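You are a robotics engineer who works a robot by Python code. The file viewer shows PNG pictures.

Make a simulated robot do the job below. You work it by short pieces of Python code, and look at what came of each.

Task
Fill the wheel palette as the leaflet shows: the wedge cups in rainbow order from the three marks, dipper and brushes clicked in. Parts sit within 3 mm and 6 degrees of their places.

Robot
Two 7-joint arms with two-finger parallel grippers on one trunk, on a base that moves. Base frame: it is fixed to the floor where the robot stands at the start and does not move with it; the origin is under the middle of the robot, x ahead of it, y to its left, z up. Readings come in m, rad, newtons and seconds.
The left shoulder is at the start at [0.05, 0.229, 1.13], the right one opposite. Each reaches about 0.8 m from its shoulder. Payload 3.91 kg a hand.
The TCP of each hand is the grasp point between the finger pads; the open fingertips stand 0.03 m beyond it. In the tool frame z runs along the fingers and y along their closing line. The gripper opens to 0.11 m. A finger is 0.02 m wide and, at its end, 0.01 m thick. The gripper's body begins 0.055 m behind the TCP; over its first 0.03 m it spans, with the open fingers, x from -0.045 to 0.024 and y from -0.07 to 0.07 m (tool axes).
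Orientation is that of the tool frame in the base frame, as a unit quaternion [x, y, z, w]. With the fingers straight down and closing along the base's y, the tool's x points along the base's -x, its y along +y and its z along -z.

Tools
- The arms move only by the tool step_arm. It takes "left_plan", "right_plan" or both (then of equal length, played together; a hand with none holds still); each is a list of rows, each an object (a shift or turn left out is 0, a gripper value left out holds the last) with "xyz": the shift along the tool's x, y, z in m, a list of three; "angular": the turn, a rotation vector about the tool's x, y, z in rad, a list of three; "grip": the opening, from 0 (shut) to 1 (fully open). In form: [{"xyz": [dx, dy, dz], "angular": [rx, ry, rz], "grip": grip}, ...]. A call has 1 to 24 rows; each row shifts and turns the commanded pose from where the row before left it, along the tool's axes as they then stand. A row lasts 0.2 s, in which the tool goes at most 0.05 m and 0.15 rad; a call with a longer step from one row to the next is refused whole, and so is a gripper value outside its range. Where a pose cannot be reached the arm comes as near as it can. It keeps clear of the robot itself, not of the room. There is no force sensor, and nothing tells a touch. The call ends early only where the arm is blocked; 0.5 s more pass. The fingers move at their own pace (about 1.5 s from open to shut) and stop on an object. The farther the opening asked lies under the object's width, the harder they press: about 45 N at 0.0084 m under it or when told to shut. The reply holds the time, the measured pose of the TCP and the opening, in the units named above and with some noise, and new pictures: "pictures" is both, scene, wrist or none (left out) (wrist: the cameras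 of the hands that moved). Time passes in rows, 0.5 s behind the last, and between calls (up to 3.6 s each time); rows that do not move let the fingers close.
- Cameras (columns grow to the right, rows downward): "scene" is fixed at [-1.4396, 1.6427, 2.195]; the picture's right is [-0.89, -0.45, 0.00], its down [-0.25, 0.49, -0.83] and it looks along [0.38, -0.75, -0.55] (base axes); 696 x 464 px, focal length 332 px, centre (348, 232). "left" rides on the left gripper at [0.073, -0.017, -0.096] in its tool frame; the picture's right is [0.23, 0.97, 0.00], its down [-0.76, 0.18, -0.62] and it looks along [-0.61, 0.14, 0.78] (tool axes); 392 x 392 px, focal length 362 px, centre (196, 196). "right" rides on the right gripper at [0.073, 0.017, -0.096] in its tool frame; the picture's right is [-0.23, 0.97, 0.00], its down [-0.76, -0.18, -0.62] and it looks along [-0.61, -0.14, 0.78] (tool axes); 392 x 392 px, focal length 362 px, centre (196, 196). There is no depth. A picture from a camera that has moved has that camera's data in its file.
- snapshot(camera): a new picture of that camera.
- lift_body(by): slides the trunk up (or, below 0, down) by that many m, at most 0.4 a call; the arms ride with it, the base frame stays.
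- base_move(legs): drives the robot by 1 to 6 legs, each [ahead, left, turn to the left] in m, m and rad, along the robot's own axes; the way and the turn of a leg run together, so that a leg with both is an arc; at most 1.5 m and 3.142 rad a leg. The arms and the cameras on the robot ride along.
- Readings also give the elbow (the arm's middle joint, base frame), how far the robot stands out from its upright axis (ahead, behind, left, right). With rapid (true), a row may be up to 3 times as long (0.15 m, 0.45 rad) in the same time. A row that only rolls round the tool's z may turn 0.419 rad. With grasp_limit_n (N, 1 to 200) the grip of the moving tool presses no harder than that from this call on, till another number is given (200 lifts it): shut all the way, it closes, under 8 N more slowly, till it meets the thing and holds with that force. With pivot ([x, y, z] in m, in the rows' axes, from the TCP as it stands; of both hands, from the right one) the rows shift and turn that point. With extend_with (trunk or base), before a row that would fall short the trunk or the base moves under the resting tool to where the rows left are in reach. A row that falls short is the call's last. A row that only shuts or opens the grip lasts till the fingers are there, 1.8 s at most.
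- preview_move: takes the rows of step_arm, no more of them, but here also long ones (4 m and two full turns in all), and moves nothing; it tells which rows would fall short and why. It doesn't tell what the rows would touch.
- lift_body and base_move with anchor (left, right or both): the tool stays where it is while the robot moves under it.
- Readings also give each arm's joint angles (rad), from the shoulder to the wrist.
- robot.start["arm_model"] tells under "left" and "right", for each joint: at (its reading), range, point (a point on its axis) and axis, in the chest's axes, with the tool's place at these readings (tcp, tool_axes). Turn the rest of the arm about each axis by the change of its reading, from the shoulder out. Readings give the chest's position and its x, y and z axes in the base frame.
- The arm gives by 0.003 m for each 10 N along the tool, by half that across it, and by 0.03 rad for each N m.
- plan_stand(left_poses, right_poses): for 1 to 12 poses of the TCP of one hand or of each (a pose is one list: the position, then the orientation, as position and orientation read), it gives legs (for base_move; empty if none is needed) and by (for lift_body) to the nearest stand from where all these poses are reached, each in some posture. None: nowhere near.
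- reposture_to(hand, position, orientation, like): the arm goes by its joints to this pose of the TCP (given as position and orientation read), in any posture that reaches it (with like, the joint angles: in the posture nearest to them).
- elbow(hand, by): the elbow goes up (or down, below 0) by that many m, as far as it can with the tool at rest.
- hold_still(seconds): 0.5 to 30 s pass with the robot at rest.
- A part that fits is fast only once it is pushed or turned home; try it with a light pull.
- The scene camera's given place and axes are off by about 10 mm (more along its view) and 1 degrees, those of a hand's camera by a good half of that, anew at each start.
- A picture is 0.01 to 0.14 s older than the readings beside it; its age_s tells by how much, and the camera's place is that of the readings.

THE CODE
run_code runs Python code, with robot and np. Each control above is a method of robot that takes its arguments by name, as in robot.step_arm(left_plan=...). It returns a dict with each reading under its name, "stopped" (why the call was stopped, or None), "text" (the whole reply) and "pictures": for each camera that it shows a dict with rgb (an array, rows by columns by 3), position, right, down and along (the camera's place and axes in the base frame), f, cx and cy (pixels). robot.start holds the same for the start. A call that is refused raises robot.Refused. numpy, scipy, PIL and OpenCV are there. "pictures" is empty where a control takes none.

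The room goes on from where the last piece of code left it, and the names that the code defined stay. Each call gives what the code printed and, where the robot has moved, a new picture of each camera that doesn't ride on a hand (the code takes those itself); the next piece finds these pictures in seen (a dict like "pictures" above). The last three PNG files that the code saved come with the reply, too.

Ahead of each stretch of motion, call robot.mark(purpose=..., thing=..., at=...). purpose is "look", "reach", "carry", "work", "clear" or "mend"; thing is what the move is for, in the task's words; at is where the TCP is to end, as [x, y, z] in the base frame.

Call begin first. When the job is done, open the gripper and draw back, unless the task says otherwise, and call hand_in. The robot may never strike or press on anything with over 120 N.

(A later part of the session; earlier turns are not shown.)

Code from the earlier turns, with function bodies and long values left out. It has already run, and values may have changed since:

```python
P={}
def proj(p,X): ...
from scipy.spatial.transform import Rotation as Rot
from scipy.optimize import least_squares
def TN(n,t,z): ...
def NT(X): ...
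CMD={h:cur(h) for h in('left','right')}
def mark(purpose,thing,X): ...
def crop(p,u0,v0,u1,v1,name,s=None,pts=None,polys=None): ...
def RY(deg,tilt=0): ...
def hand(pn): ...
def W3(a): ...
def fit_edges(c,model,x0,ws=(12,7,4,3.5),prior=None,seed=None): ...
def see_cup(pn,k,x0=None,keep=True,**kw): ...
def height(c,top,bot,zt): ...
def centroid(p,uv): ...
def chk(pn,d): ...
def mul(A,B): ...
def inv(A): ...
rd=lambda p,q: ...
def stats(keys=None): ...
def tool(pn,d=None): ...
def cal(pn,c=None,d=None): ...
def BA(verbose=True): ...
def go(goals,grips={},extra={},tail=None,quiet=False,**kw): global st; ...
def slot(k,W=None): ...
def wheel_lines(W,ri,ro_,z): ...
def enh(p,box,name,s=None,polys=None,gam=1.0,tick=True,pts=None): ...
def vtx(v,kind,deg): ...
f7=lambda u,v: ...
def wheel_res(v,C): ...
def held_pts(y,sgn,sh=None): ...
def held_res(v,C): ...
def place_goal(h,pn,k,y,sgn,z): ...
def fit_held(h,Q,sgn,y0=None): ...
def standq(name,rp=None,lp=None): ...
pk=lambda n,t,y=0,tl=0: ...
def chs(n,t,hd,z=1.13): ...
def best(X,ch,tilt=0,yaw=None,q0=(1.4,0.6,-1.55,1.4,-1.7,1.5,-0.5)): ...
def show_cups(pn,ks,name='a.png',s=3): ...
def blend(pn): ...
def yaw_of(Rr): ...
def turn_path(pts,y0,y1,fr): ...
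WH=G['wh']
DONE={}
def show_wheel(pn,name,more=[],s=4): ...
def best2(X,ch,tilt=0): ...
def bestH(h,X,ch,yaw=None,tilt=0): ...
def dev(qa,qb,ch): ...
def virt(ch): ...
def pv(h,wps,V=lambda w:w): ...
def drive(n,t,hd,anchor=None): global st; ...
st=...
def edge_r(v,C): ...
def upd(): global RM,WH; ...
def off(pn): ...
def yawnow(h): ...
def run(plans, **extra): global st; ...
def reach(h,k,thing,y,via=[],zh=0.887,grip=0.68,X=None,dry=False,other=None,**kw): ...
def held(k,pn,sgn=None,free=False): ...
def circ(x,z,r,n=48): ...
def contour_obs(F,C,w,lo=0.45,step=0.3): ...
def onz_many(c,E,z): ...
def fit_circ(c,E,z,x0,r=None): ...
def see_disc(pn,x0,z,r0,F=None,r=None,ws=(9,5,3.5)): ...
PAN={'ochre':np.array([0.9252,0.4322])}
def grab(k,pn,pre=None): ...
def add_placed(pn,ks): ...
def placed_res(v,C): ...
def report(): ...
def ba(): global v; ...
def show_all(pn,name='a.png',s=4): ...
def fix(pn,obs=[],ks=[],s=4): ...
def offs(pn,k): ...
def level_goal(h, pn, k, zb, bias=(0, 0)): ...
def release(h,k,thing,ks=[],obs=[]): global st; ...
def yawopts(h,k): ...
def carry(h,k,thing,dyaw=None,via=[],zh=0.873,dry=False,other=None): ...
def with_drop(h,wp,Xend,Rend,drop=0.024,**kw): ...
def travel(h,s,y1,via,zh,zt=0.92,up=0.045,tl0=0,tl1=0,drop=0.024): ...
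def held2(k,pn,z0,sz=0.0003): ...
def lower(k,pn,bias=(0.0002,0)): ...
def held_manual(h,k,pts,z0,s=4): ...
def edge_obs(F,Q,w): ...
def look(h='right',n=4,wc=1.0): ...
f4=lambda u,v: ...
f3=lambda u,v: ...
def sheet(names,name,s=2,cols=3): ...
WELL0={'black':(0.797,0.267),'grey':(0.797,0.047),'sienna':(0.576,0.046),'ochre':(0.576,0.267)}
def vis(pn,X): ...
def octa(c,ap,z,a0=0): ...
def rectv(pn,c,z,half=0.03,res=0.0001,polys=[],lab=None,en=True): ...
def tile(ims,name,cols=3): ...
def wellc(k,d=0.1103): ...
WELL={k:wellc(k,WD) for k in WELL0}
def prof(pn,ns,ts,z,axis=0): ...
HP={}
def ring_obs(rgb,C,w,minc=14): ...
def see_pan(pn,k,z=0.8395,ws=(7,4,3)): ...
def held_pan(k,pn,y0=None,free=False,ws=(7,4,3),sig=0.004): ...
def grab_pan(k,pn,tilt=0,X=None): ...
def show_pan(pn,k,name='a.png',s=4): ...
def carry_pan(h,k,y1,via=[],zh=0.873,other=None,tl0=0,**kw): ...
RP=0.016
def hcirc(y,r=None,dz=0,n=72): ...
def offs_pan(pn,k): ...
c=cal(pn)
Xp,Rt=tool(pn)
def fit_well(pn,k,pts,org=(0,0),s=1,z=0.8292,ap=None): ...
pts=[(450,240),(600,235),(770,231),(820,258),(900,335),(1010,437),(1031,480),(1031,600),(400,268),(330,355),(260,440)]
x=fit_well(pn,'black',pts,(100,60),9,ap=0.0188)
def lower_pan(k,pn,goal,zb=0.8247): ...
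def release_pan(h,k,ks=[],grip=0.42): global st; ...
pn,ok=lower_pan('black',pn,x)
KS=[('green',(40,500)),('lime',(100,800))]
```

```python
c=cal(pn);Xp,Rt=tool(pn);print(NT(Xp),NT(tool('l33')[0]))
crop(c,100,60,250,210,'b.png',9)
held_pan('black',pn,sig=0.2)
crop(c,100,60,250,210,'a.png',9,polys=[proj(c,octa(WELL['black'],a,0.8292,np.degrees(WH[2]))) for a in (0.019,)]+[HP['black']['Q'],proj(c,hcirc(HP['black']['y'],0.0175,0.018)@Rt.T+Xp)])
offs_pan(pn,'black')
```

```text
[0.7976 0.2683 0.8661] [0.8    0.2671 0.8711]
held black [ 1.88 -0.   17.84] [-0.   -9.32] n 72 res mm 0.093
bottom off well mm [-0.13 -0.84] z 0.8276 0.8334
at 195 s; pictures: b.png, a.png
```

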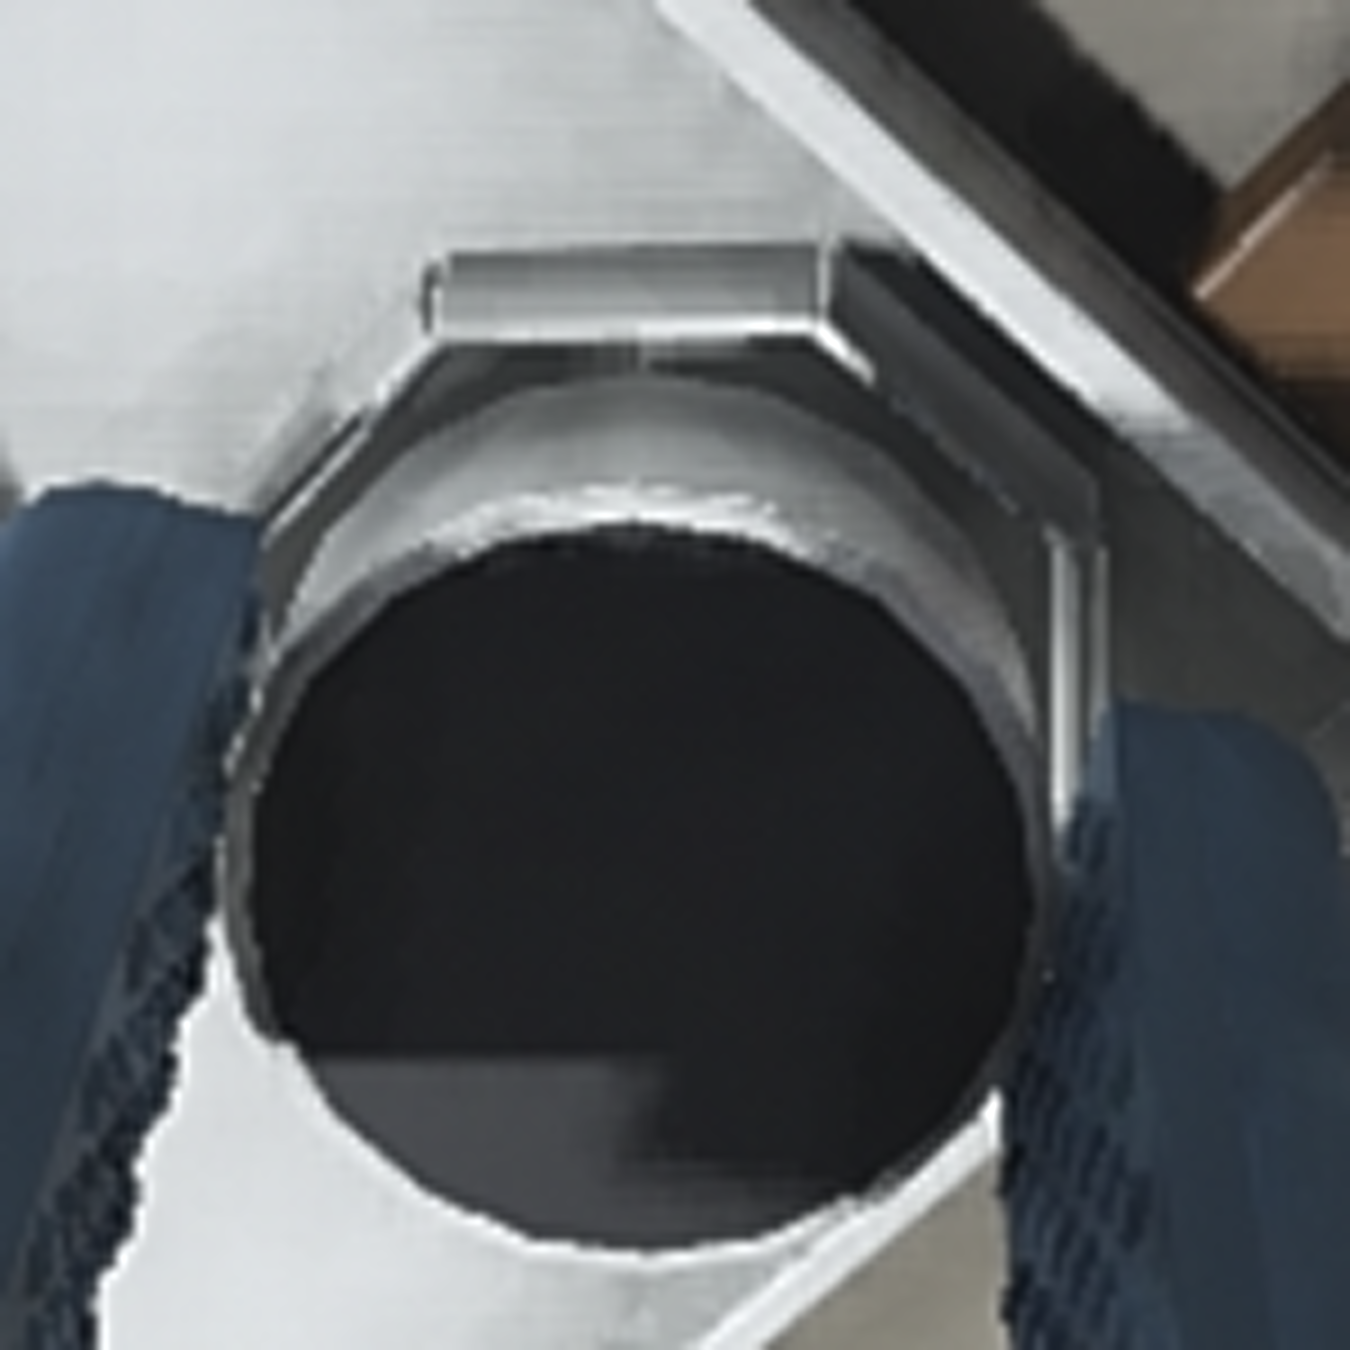

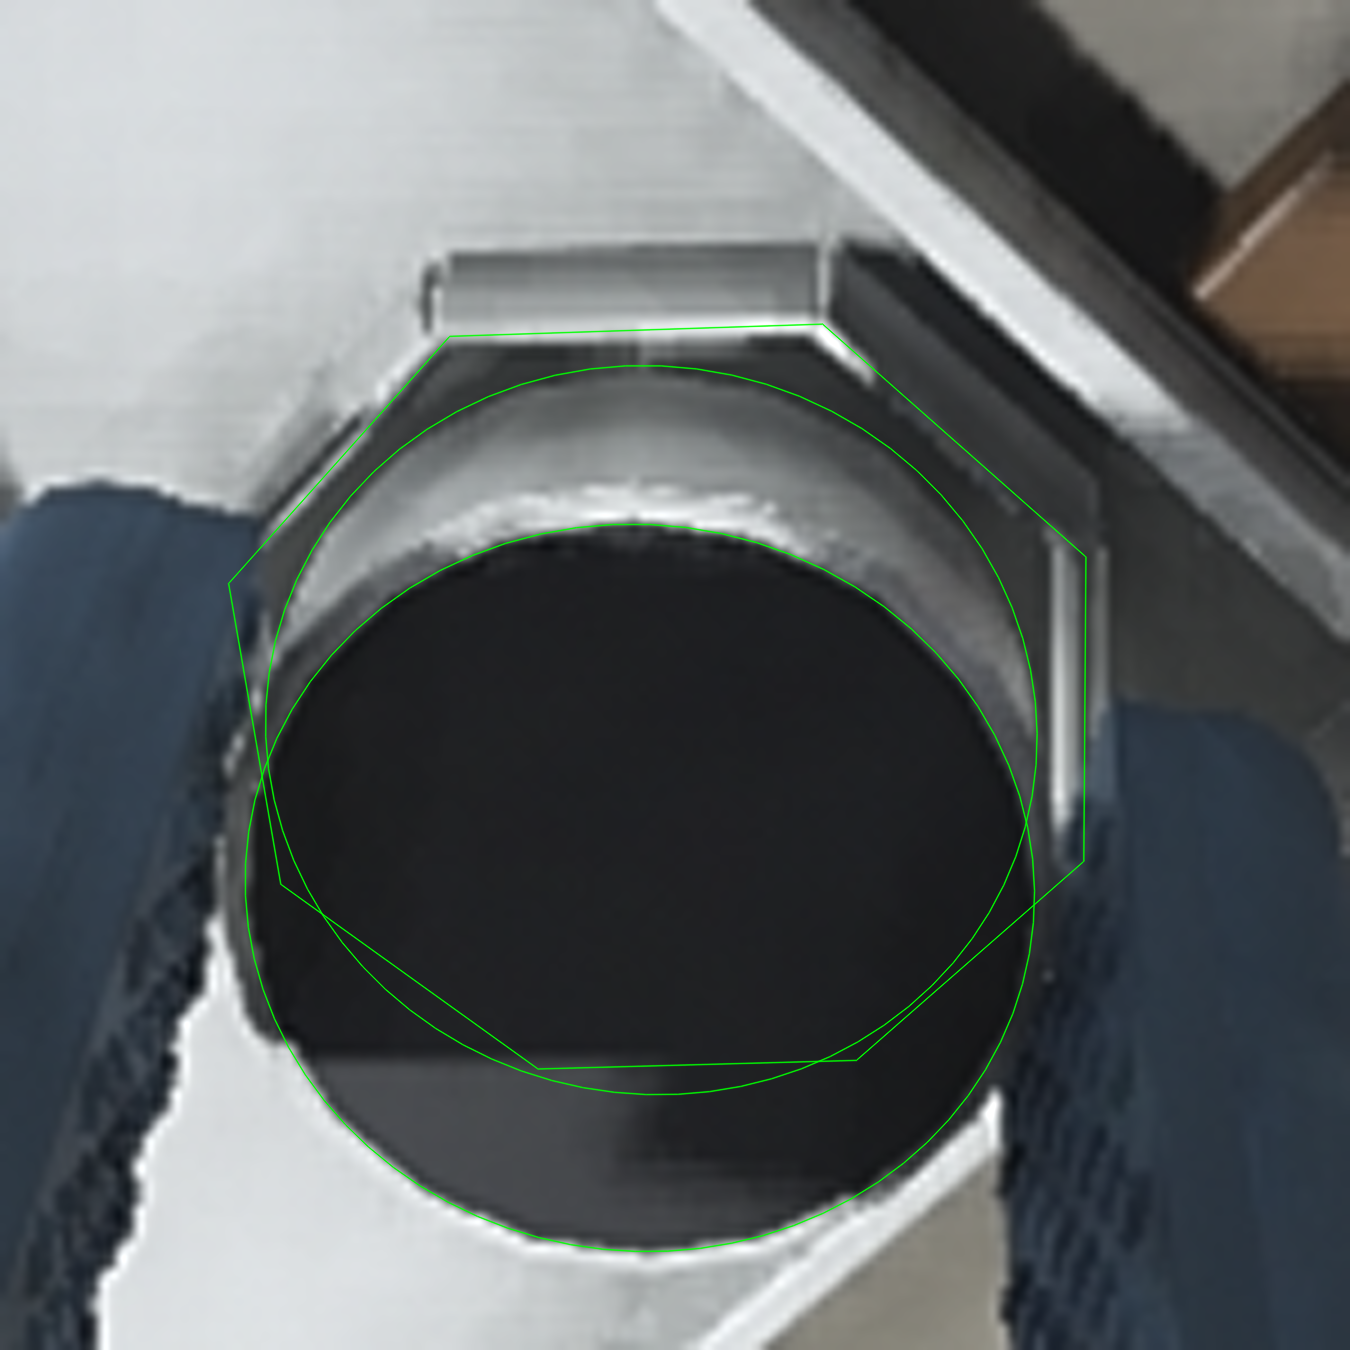

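```python
def rect2uv(pn,cc,z,half,res,pts):
    pts=np.array(pts,float);X=W3(np.stack([cc[0]+half-pts[:,1]*res,cc[1]+half-pts[:,0]*res,np.full(len(pts),z)],1));return proj(cal(pn),X)
# edges: (picture, wall normal deg, inner/outer, top/bottom, pixels)
c9=lambda p:np.array(p)/9+[100,60]
Wb=WELL['black']
ED=[('l33',135,'i','t',c9([(450,240),(770,231)])),('l33',90,'i','t',c9([(820,258),(900,335),(1010,437)])),('l33',180,'i','t',c9([(400,268),(330,355),(260,440)])),
('l33',45,'i','t',c9([(1036,480),(1036,600)])),('l33',135,'o','b',c9([(450,155),(770,145)])),('l33',135,'o','t',c9([(450,220),(770,210)])),('l33',90,'o','b',c9([(860,185),(1060,375)])),
('l34',135,'i','t',c9([(460,345),(790,337)])),('l34',90,'i','t',c9([(830,352),(870,385),(1010,512)])),('l34',180,'i','t',c9([(420,375),(280,530)])),('l34',45,'i','t',c9([(1057,570),(1057,800)])),
('l34',135,'o','b',c9([(460,254),(800,243)])),('l34',135,'o','t',c9([(460,324),(800,315)])),('l34',90,'o','b',c9([(870,268),(1090,472)])),
('l30',180,'i','t',rect2uv('l30',Wb,0.8292,0.025,0.00007,[(270,626),(450,626)])),('l30',180,'o','b',rect2uv('l30',Wb,0.8292,0.025,0.00007,[(270,684),(450,684)])),
('l30',0,'i','b',rect2uv('l30',Wb,0.8292,0.025,0.00007,[(320,152),(450,152)])),('l30',0,'o','t',rect2uv('l30',Wb,0.8292,0.025,0.00007,[(360,66),(460,66)])),
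('l30',-90,'o','t',rect2uv('l30',Wb,0.8292,0.025,0.00007,[(652,280),(652,440)])),('l30',135,'i','t',rect2uv('l30',Wb,0.8292,0.025,0.00007,[(120,497),(240,617)]))]
def wres(x):
    r=[]
    for p_,dg,io,tb,uv in ED:
        a=WH[2]+np.radians(dg);W=onz_many(cal(p_),uv,x[4] if tb=='t' else x[5])[:,:2]
        r+=list((W-x[:2])@[np.cos(a),np.sin(a)]-x[2]-(x[3] if io=='o' else 0))
    return np.array(r)
o=least_squares(lambda x:np.r_[wres(x)/0.0002,(x[5]-0.8245)/0.001],[*Wb,0.0187,0.0012,0.831,0.8245],x_scale=0.001,loss='soft_l1')
print(o.x.round(5),'rel wheel',(o.x[:2]-WH[:2]).round(5),(wres(o.x)*1000).round(2))
```

```text
[0.798  0.2678 0.0187 0.0014 0.83   0.8233] rel wheel [0.1109 0.1114] [ 0.24  0.14  0.16 -0.02 -0.15  0.17 -0.01 -0.14 -0.44 -0.47  0.06 -0.   -0.29 -0.34  0.38  0.12  0.13  0.01  0.1   0.18  0.05 -0.14 -0.1  -0.59
 -0.58 -0.01 -0.03 -0.35 -0.45  0.51  0.32  0.03  0.05 -0.07 -0.05  0.09  0.08 -0.01 -0.02  0.12  0.1   0.02  0.04]
at 195 s; pictures: none, as the robot has not moved
```

```python
RP=0.01625;PH=0.0182;PR=0.0177
WD=0.1110;WELL={k:wellc(k,WD) for k in WELL0};ZWW=0.8308
held_pan('black','l33',[-0.0005,0,0.0205,0,0]);held_pan('black','l34',[0.0008,0,0.0195,0,-0.16],sig=0.2)
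def offs_pan(pn,k):
    Xp,Rt=tool(pn);B=NT(hcirc(HP[k]['y'],PR,PH)@Rt.T+Xp);d=B.mean(0)[:2]-WELL[k];print('bottom off well mm',(d*1000).round(2),'z',B[:,2].min().round(4),B[:,2].max().round(4));return d
def show_pan(pn,k,name='a.png',s=8,box=(85,45,275,225)):
    c=cal(pn);Xp,Rt=tool(pn);y=HP[k]['y']
    pol=[proj(c,octa(WELL[k],0.0187,ZWW,np.degrees(WH[2]))),HP[k]['Q'],proj(c,hcirc(y,PR,PH)@Rt.T+Xp)]
    crop(c,*box,name,s,polys=pol)
offs_pan(pn,'black')
y=HP['black']['y'];bt=hcirc(y,PR,PH).mean(0)
Rg=RY(-60)*Rot.from_rotvec([0,np.radians(7.5),0]);Xg=TN(*WELL['black'],0.8345)-Rg.apply(bt)
print(NT(Xg),NT(CMD['left'][0]))
mark('mend','black round pan',Xg)
go({'left':[(CMD['left'][0]+[0,0,0.008],CMD['left'][1]),(Xg+[0,0,0.001],Rg)]},vmax=0.006,wmax=0.06,blend=0)
pn=look('left',n=6,wc=2);held_pan('black',pn,sig=0.2);fix(pn,ks=[('green',(40,450)),('lime',(100,780))]);offs_pan(pn,'black');show_pan(pn,'black');show_all(pn,'b.png')
```

```text
held black [-0.58  0.09 20.56] [0.   0.02] n 72 res mm 0.089
held black [ 0.77  0.09 19.57] [-0.   -9.29] n 72 res mm 0.088
bottom off well mm [ 1.03 -1.28] z 0.8256 0.8315
[0.7992 0.2652 0.872 ] [0.7981 0.2666 0.8608]
left NT [0.7988 0.2664 0.8738] err [-0.8698  0.9822  0.8019] rot err [-0.16 -0.19  0.09] w 0.0346 j [1.299, 0.576, -1.374, 1.436, 1.337, -1.712, -0.014] elb [0.6387 0.495  1.0617]
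t 196.2 stopped None chest z 1.134
l35 pic [-0.9 -0.1  1.3] [-0.22  0.    0.1 ] read [-0.4  1.2  0.8] [-0.22 -0.11  0.09]
held black [ 0.92  0.07 19.29] [ -0.01 -11.3 ] n 72 res mm 0.175
pose fix [-0.39  0.14  0.5 ] [-0.01 -0.01 -0.01] res px [] edges [('green', 12), ('lime', 12)] 0.17
bottom off well mm [-0.45 -0.14] z 0.8356 0.8381
at 196 s; pictures: scene, a.png, b.png
```

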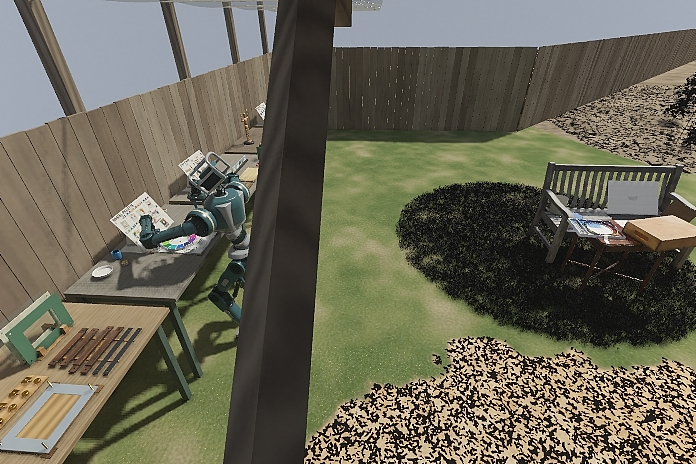

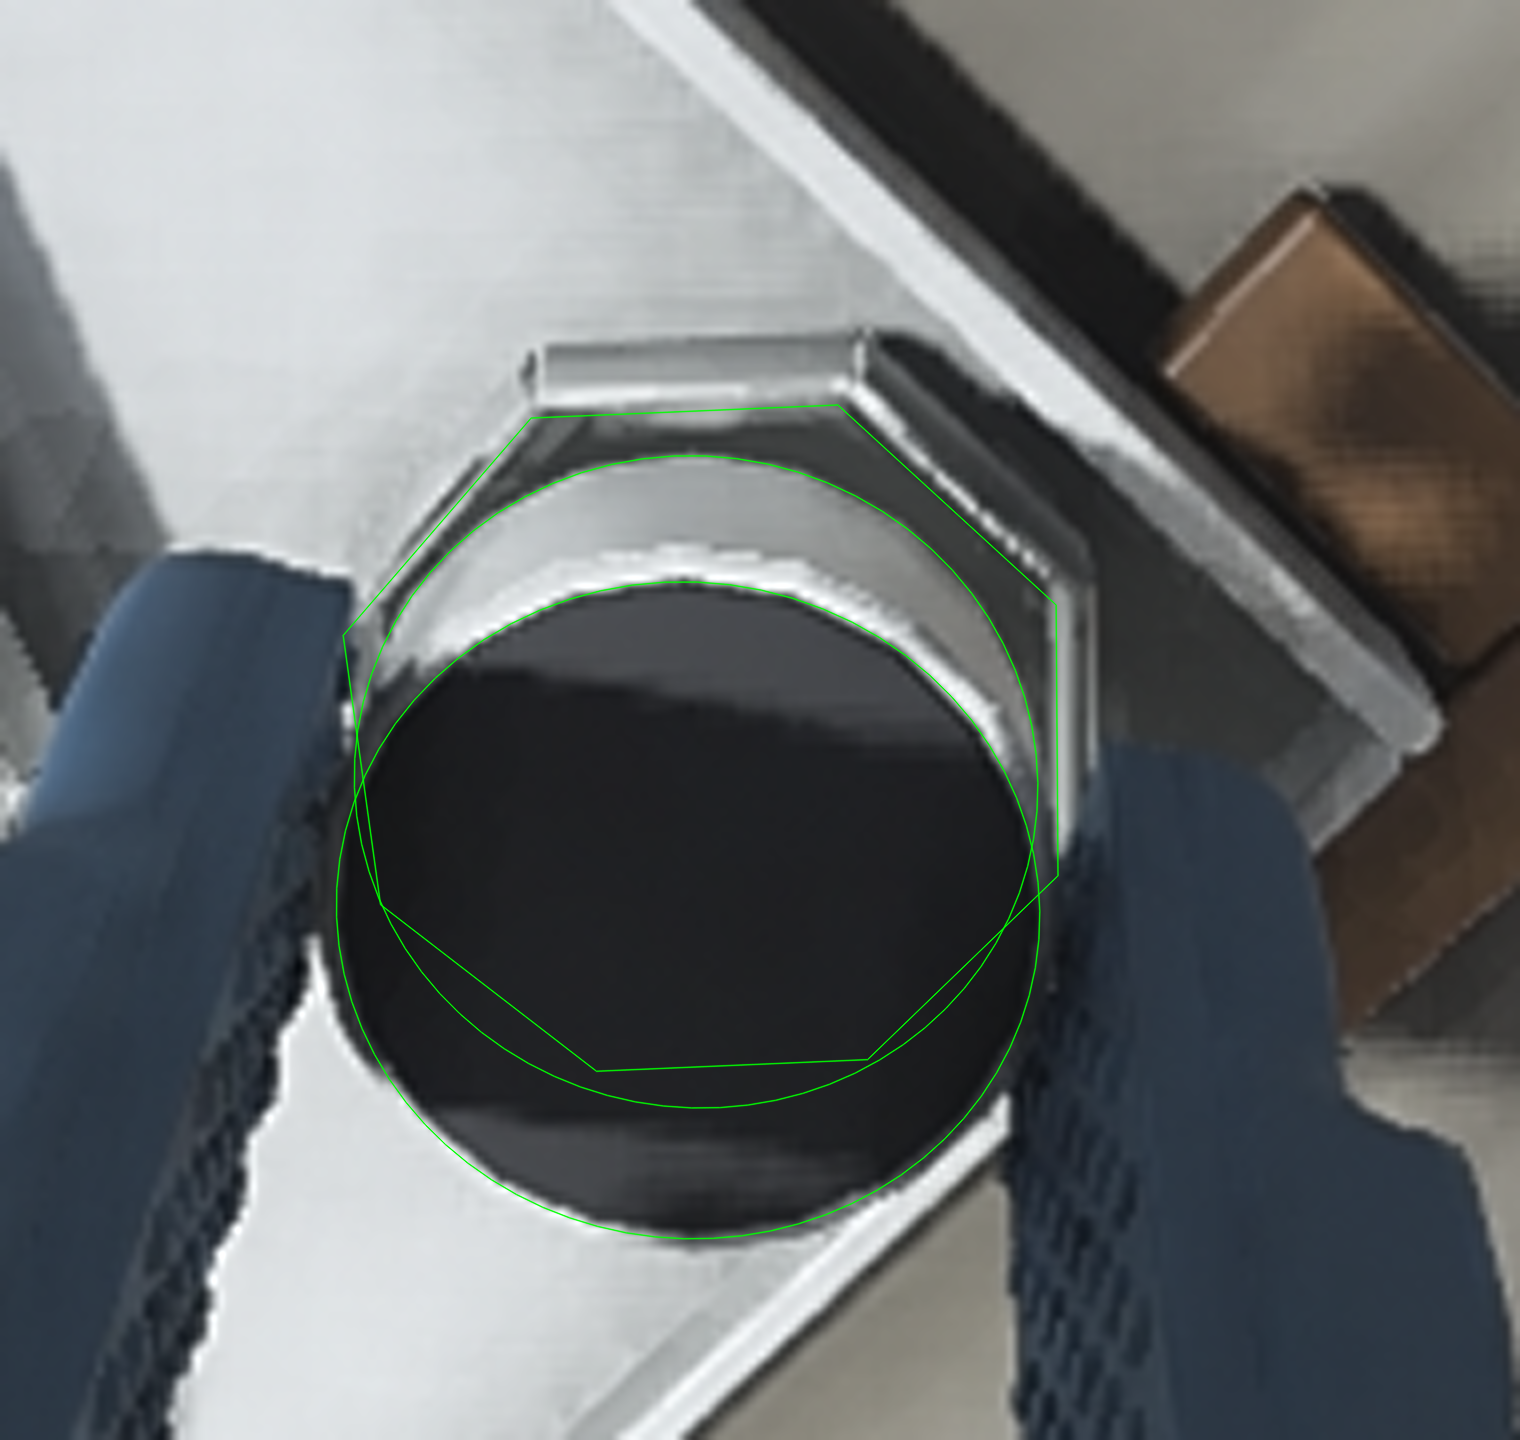

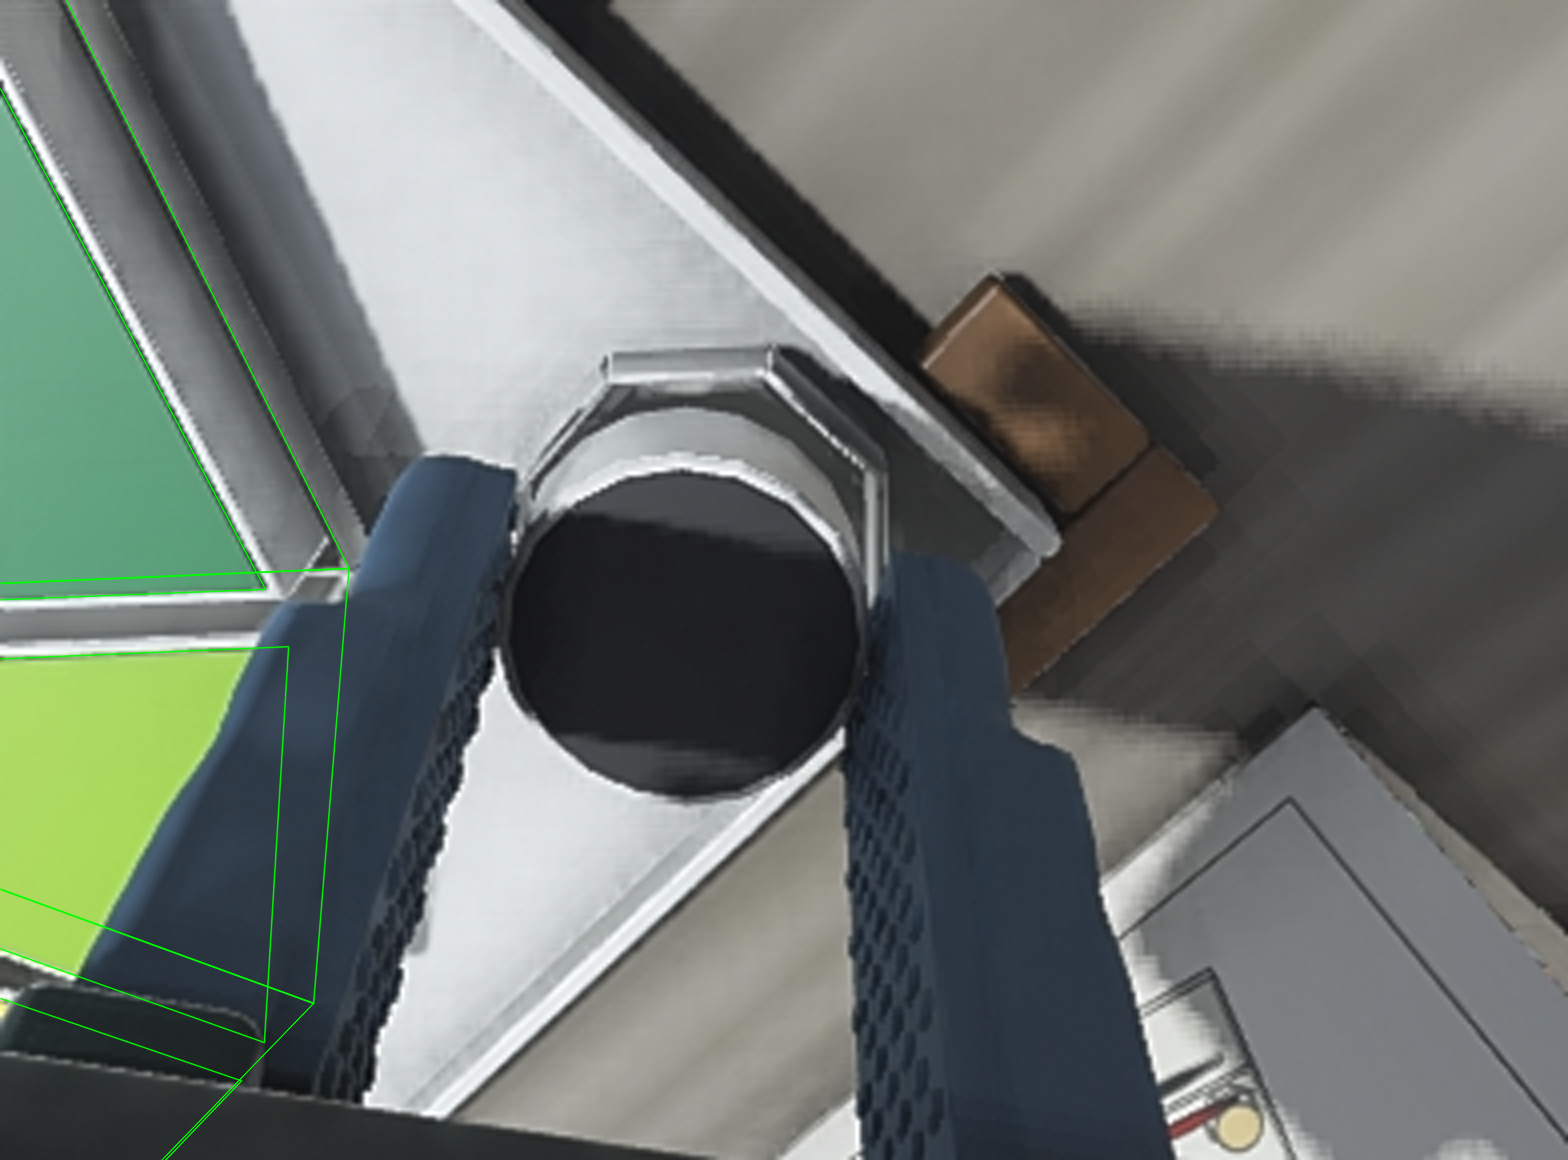

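```python
def lower_pan(k,pn,goal,zb=0.8249):
    h=hand(pn);Xp,Rt=tool(pn);y=HP[k]['y'];Q0=HP[k]['Q'].copy();B=(hcirc(y,PR,PH)@Rt.T+Xp).mean(0)
    d=TN(*goal[:2],zb)-B;print('move',(NT(d)*1000).round(1));Xg=CMD[h][0]+d;Rg=CMD[h][1]
    go({h:[(Xg-[0,0,d[2]*0.85],Rg),(Xg,Rg)]},vmax=0.004,blend=0)
    p2=look(h,wc=3);held_pan(k,p2,sig=0.05);sl=np.abs(HP[k]['Q']-Q0).max();print('slip px',sl.round(1));return p2,sl<2
mark('carry','black round pan',TN(*WELL['black'],0.8635))
pn,ok=lower_pan('black',pn,WELL['black']+[-0.0002,0.0004],0.8258)
fix(pn,ks=[('green',(40,500)),('lime',(100,850))]);offs_pan(pn,'black');show_pan(pn,'black')
```

```text
move [  0.2   0.5 -11. ]
left NT [0.7995 0.267  0.8644] err [-0.388   1.1916  2.4434] rot err [-0.02 -0.11  0.09] w 0.0346 j [1.281, 0.574, -1.379, 1.428, 1.323, -1.695, -0.021] elb [0.6388 0.4926 1.0601]
t 197.3 stopped None chest z 1.1342
l36 pic [-0.4  0.2  1.9] [-0.2  -0.07  0.08] read [0.1 1.2 2.4] [-0.06 -0.1   0.09]
held black [ 0.72  0.07 19.67] [ -0.01 -11.36] n 72 res mm 0.13
slip px 0.2
pose fix [-0.57 -0.15 -0.2 ] [0.   0.01 0.  ] res px [] edges [('green', 12), ('lime', 6)] 0.1
bottom off well mm [-0.03  0.03] z 0.8238 0.8263
at 197 s; pictures: scene, a.png
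```

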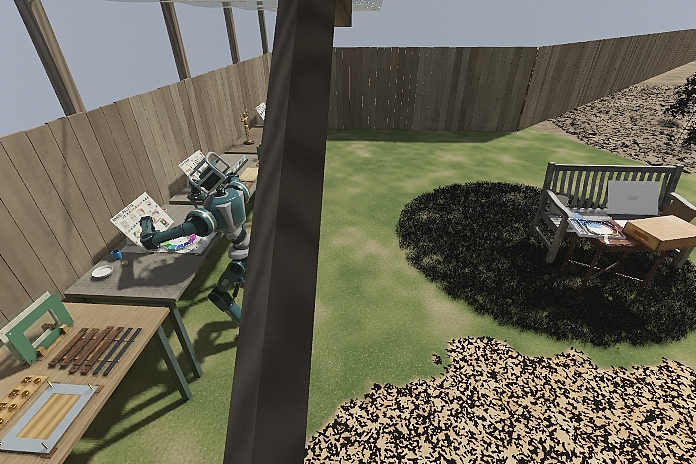

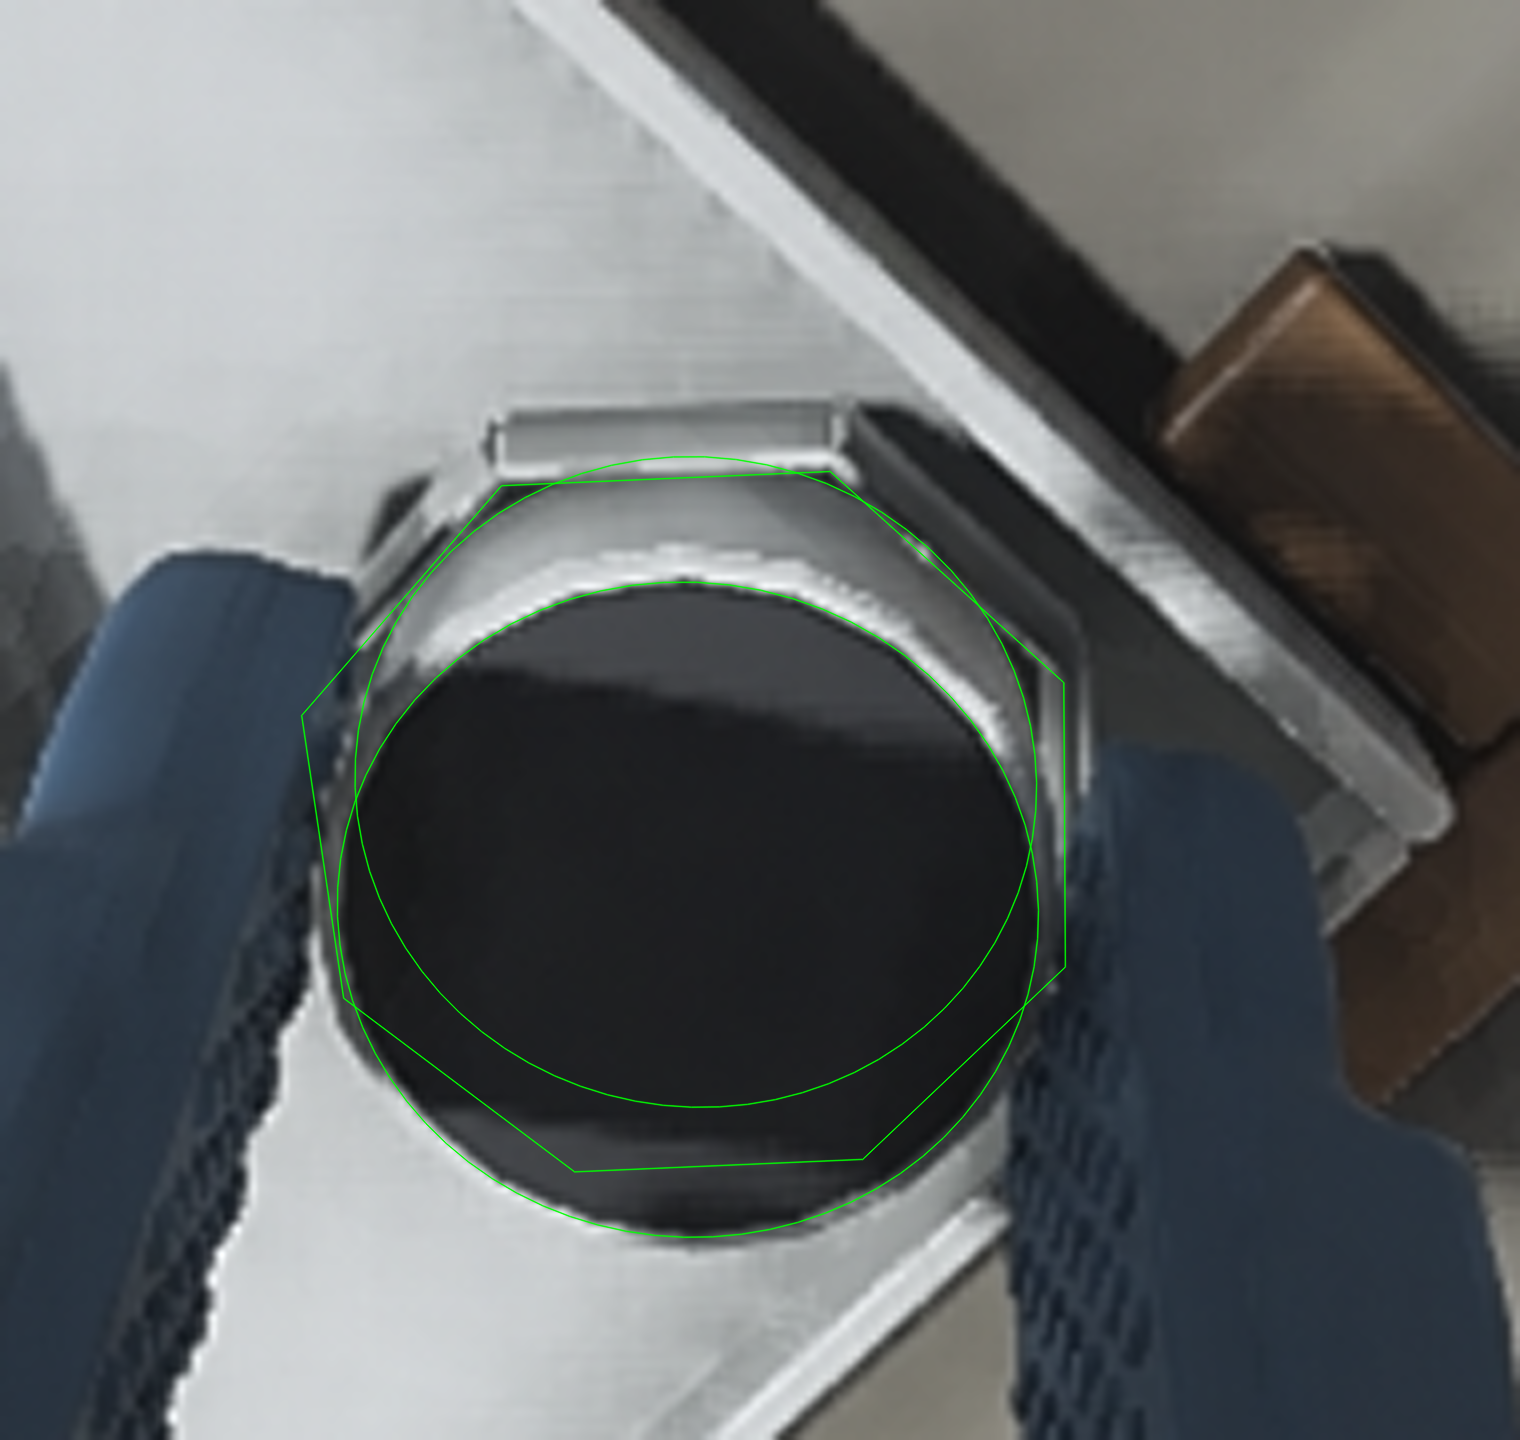

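```python
def release_pan(h,k,ks=[],grip=0.42):
    global st
    mark('clear',k+' round pan',CMD[h][0]+[0,0,0.05]);st=robot.step_arm(**{h+'_plan':[{'grip':grip}]})
    p2=look(h,wc=3)
    if ks:fix(p2,[],ks)
    Xp,Rt=tool(p2);lv=(Rot.from_matrix(Rt).inv()*RY(yawnow(h))).as_rotvec();Q0=HP[k]['Q'].copy();held_pan(k,p2,[*HP[k]['y'][:3],lv[0],lv[1]],free=True);print('level would be',np.degrees(lv[:2]).round(1),'shift px',np.abs(HP[k]['Q']-Q0).max().round(1))
    W=NT(hcirc(HP[k]['y'])@Rt.T+Xp);print('rest: off well',((W.mean(0)[:2]-WELL[k])*1000).round(1),'top z',W[:,2].min().round(4),W[:,2].max().round(4));DONE[k]=p2;HP[k]['rest']=W.mean(0)
    show_pan(p2,k,'rel.png');return p2
pn=release_pan('left','black',ks=[('green',(40,500)),('lime',(100,850))])
c=cal('l12');crop(c,100,140,200,220,'a.png',10,polys=[proj(c,circ(PAN['ochre'],0.8389,RP))])
see_pan('l12','ochre',0.8389,ws=(4,3,2.5))
```

```text
l37 pic [-1.1  0.3  0.2] [-0.09  0.    0.02] read [-0.5  0.8  1.5] [-0.07  0.06  0.1 ]
pose fix [-2.2  -0.19  0.11] [0.   0.01 0.01] res px [] edges [('green', 12)] 0.24
held black [-0.93  2.27 19.5 ] [-1.23 -7.83] n 72 res mm 0.088
level would be [-0.  -7.5] shift px 6.6
rest: off well [0.2 0.7] top z 0.8426 0.8433
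ochre [0.9253 0.4324] moved [0.1 0.2] n 72 res mm 0.382 free r 0.01589
at 198 s; pictures: scene, rel.png, a.png
```

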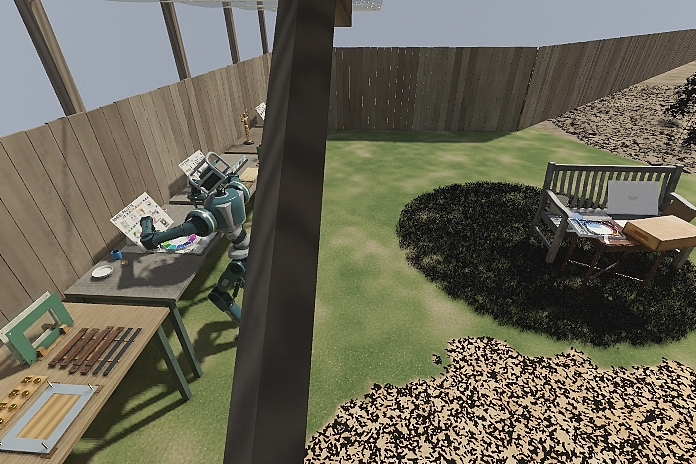

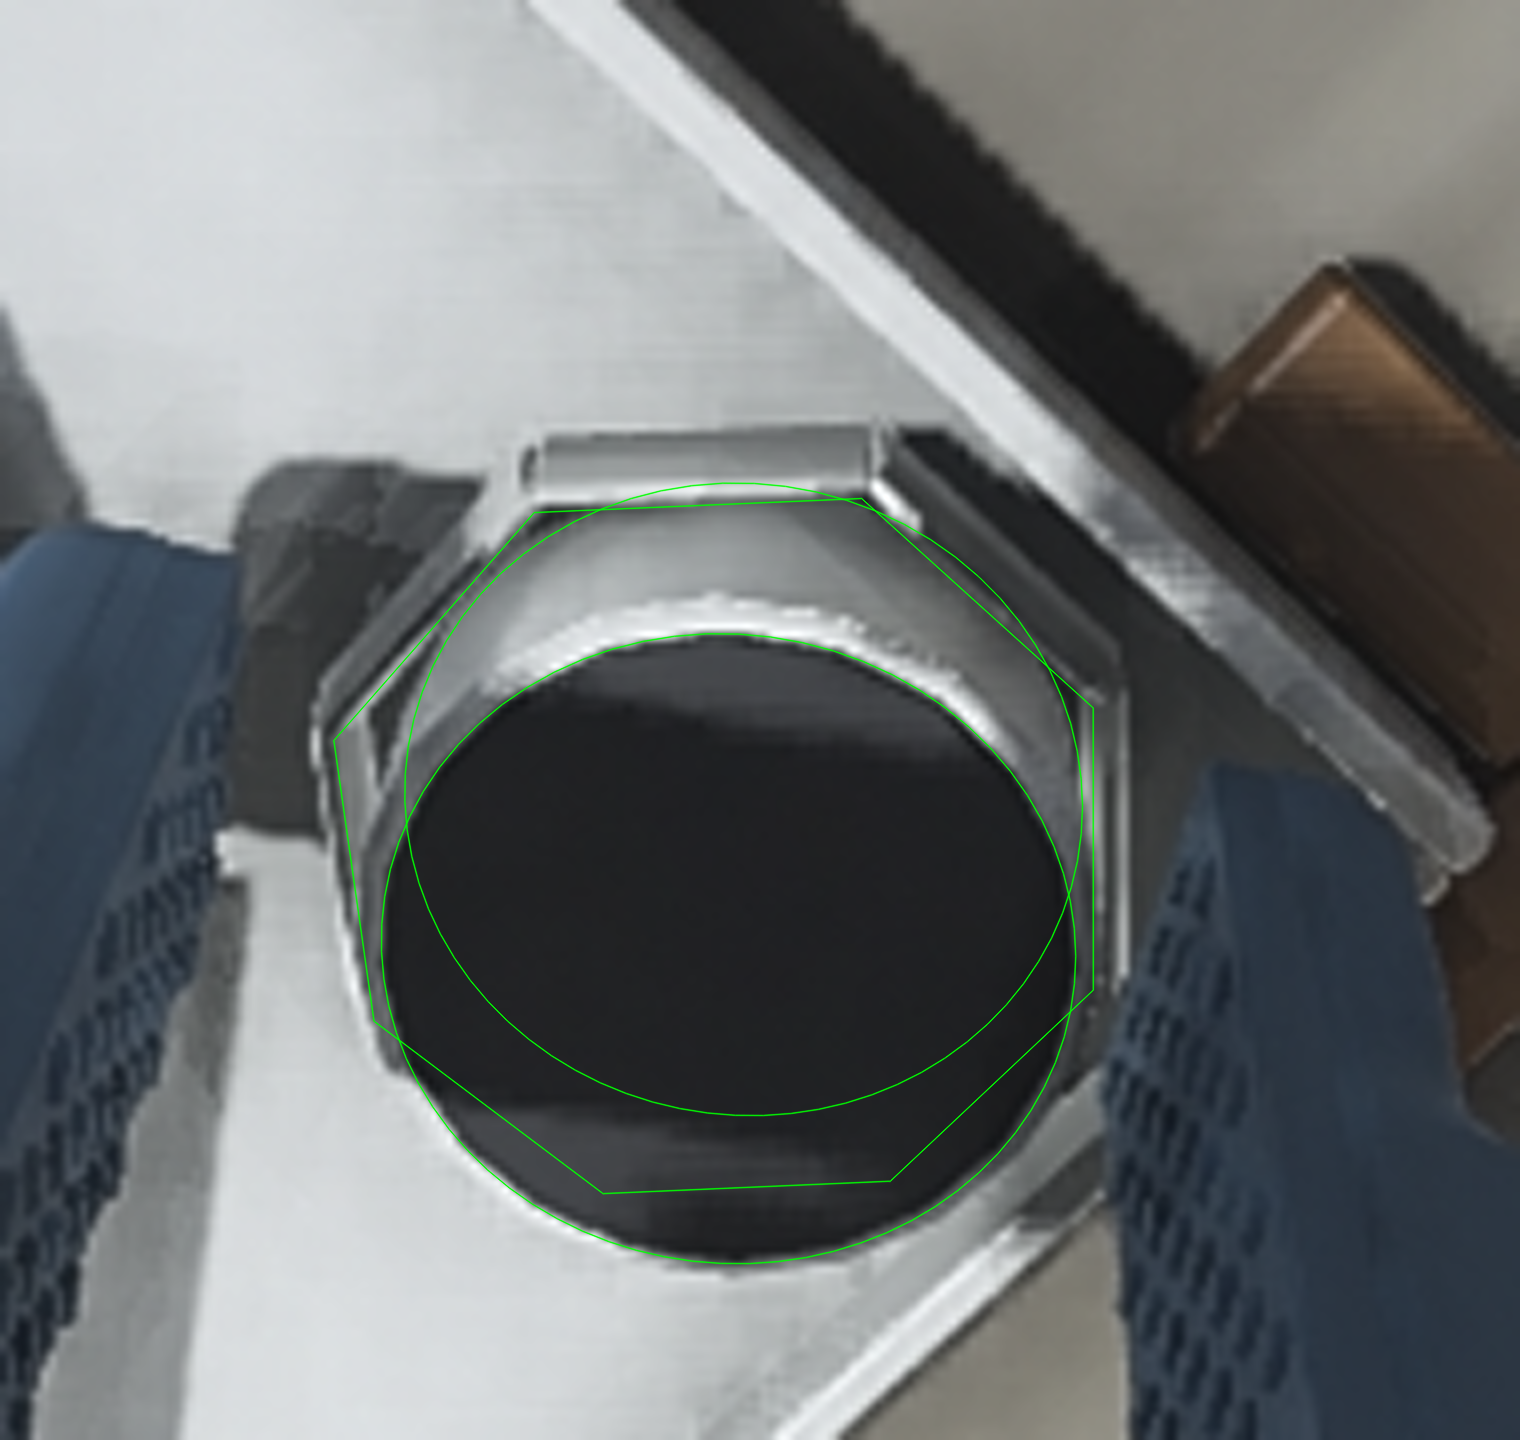

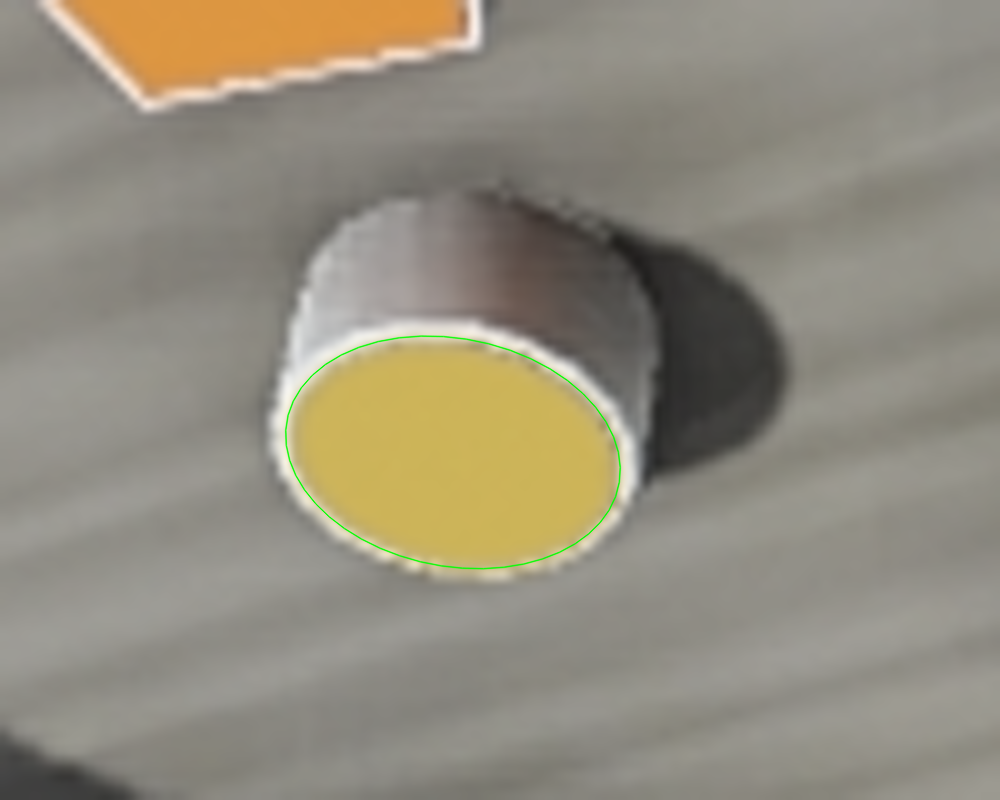

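```python
c=cal('l12');print(NT(c['position']))
crop(c,210,135,330,255,'a.png',11);crop(c,105,210,185,300,'b.png',14)
for k in P:
    if k[0]=='l' and k[1:2].isdigit():
        for nm,X in [('dish',TN(1.01,0.52,0.83)),('dipper',TN(1.02,0.385,0.85))]:
            if vis(k,X):print(k,nm,proj(cal(k),X).round())
```

```text
[0.7277 0.6021 1.0804]
l12 dish [261. 206.]
l12 dipper [155. 255.]
at 198 s; pictures: a.png, b.png
```

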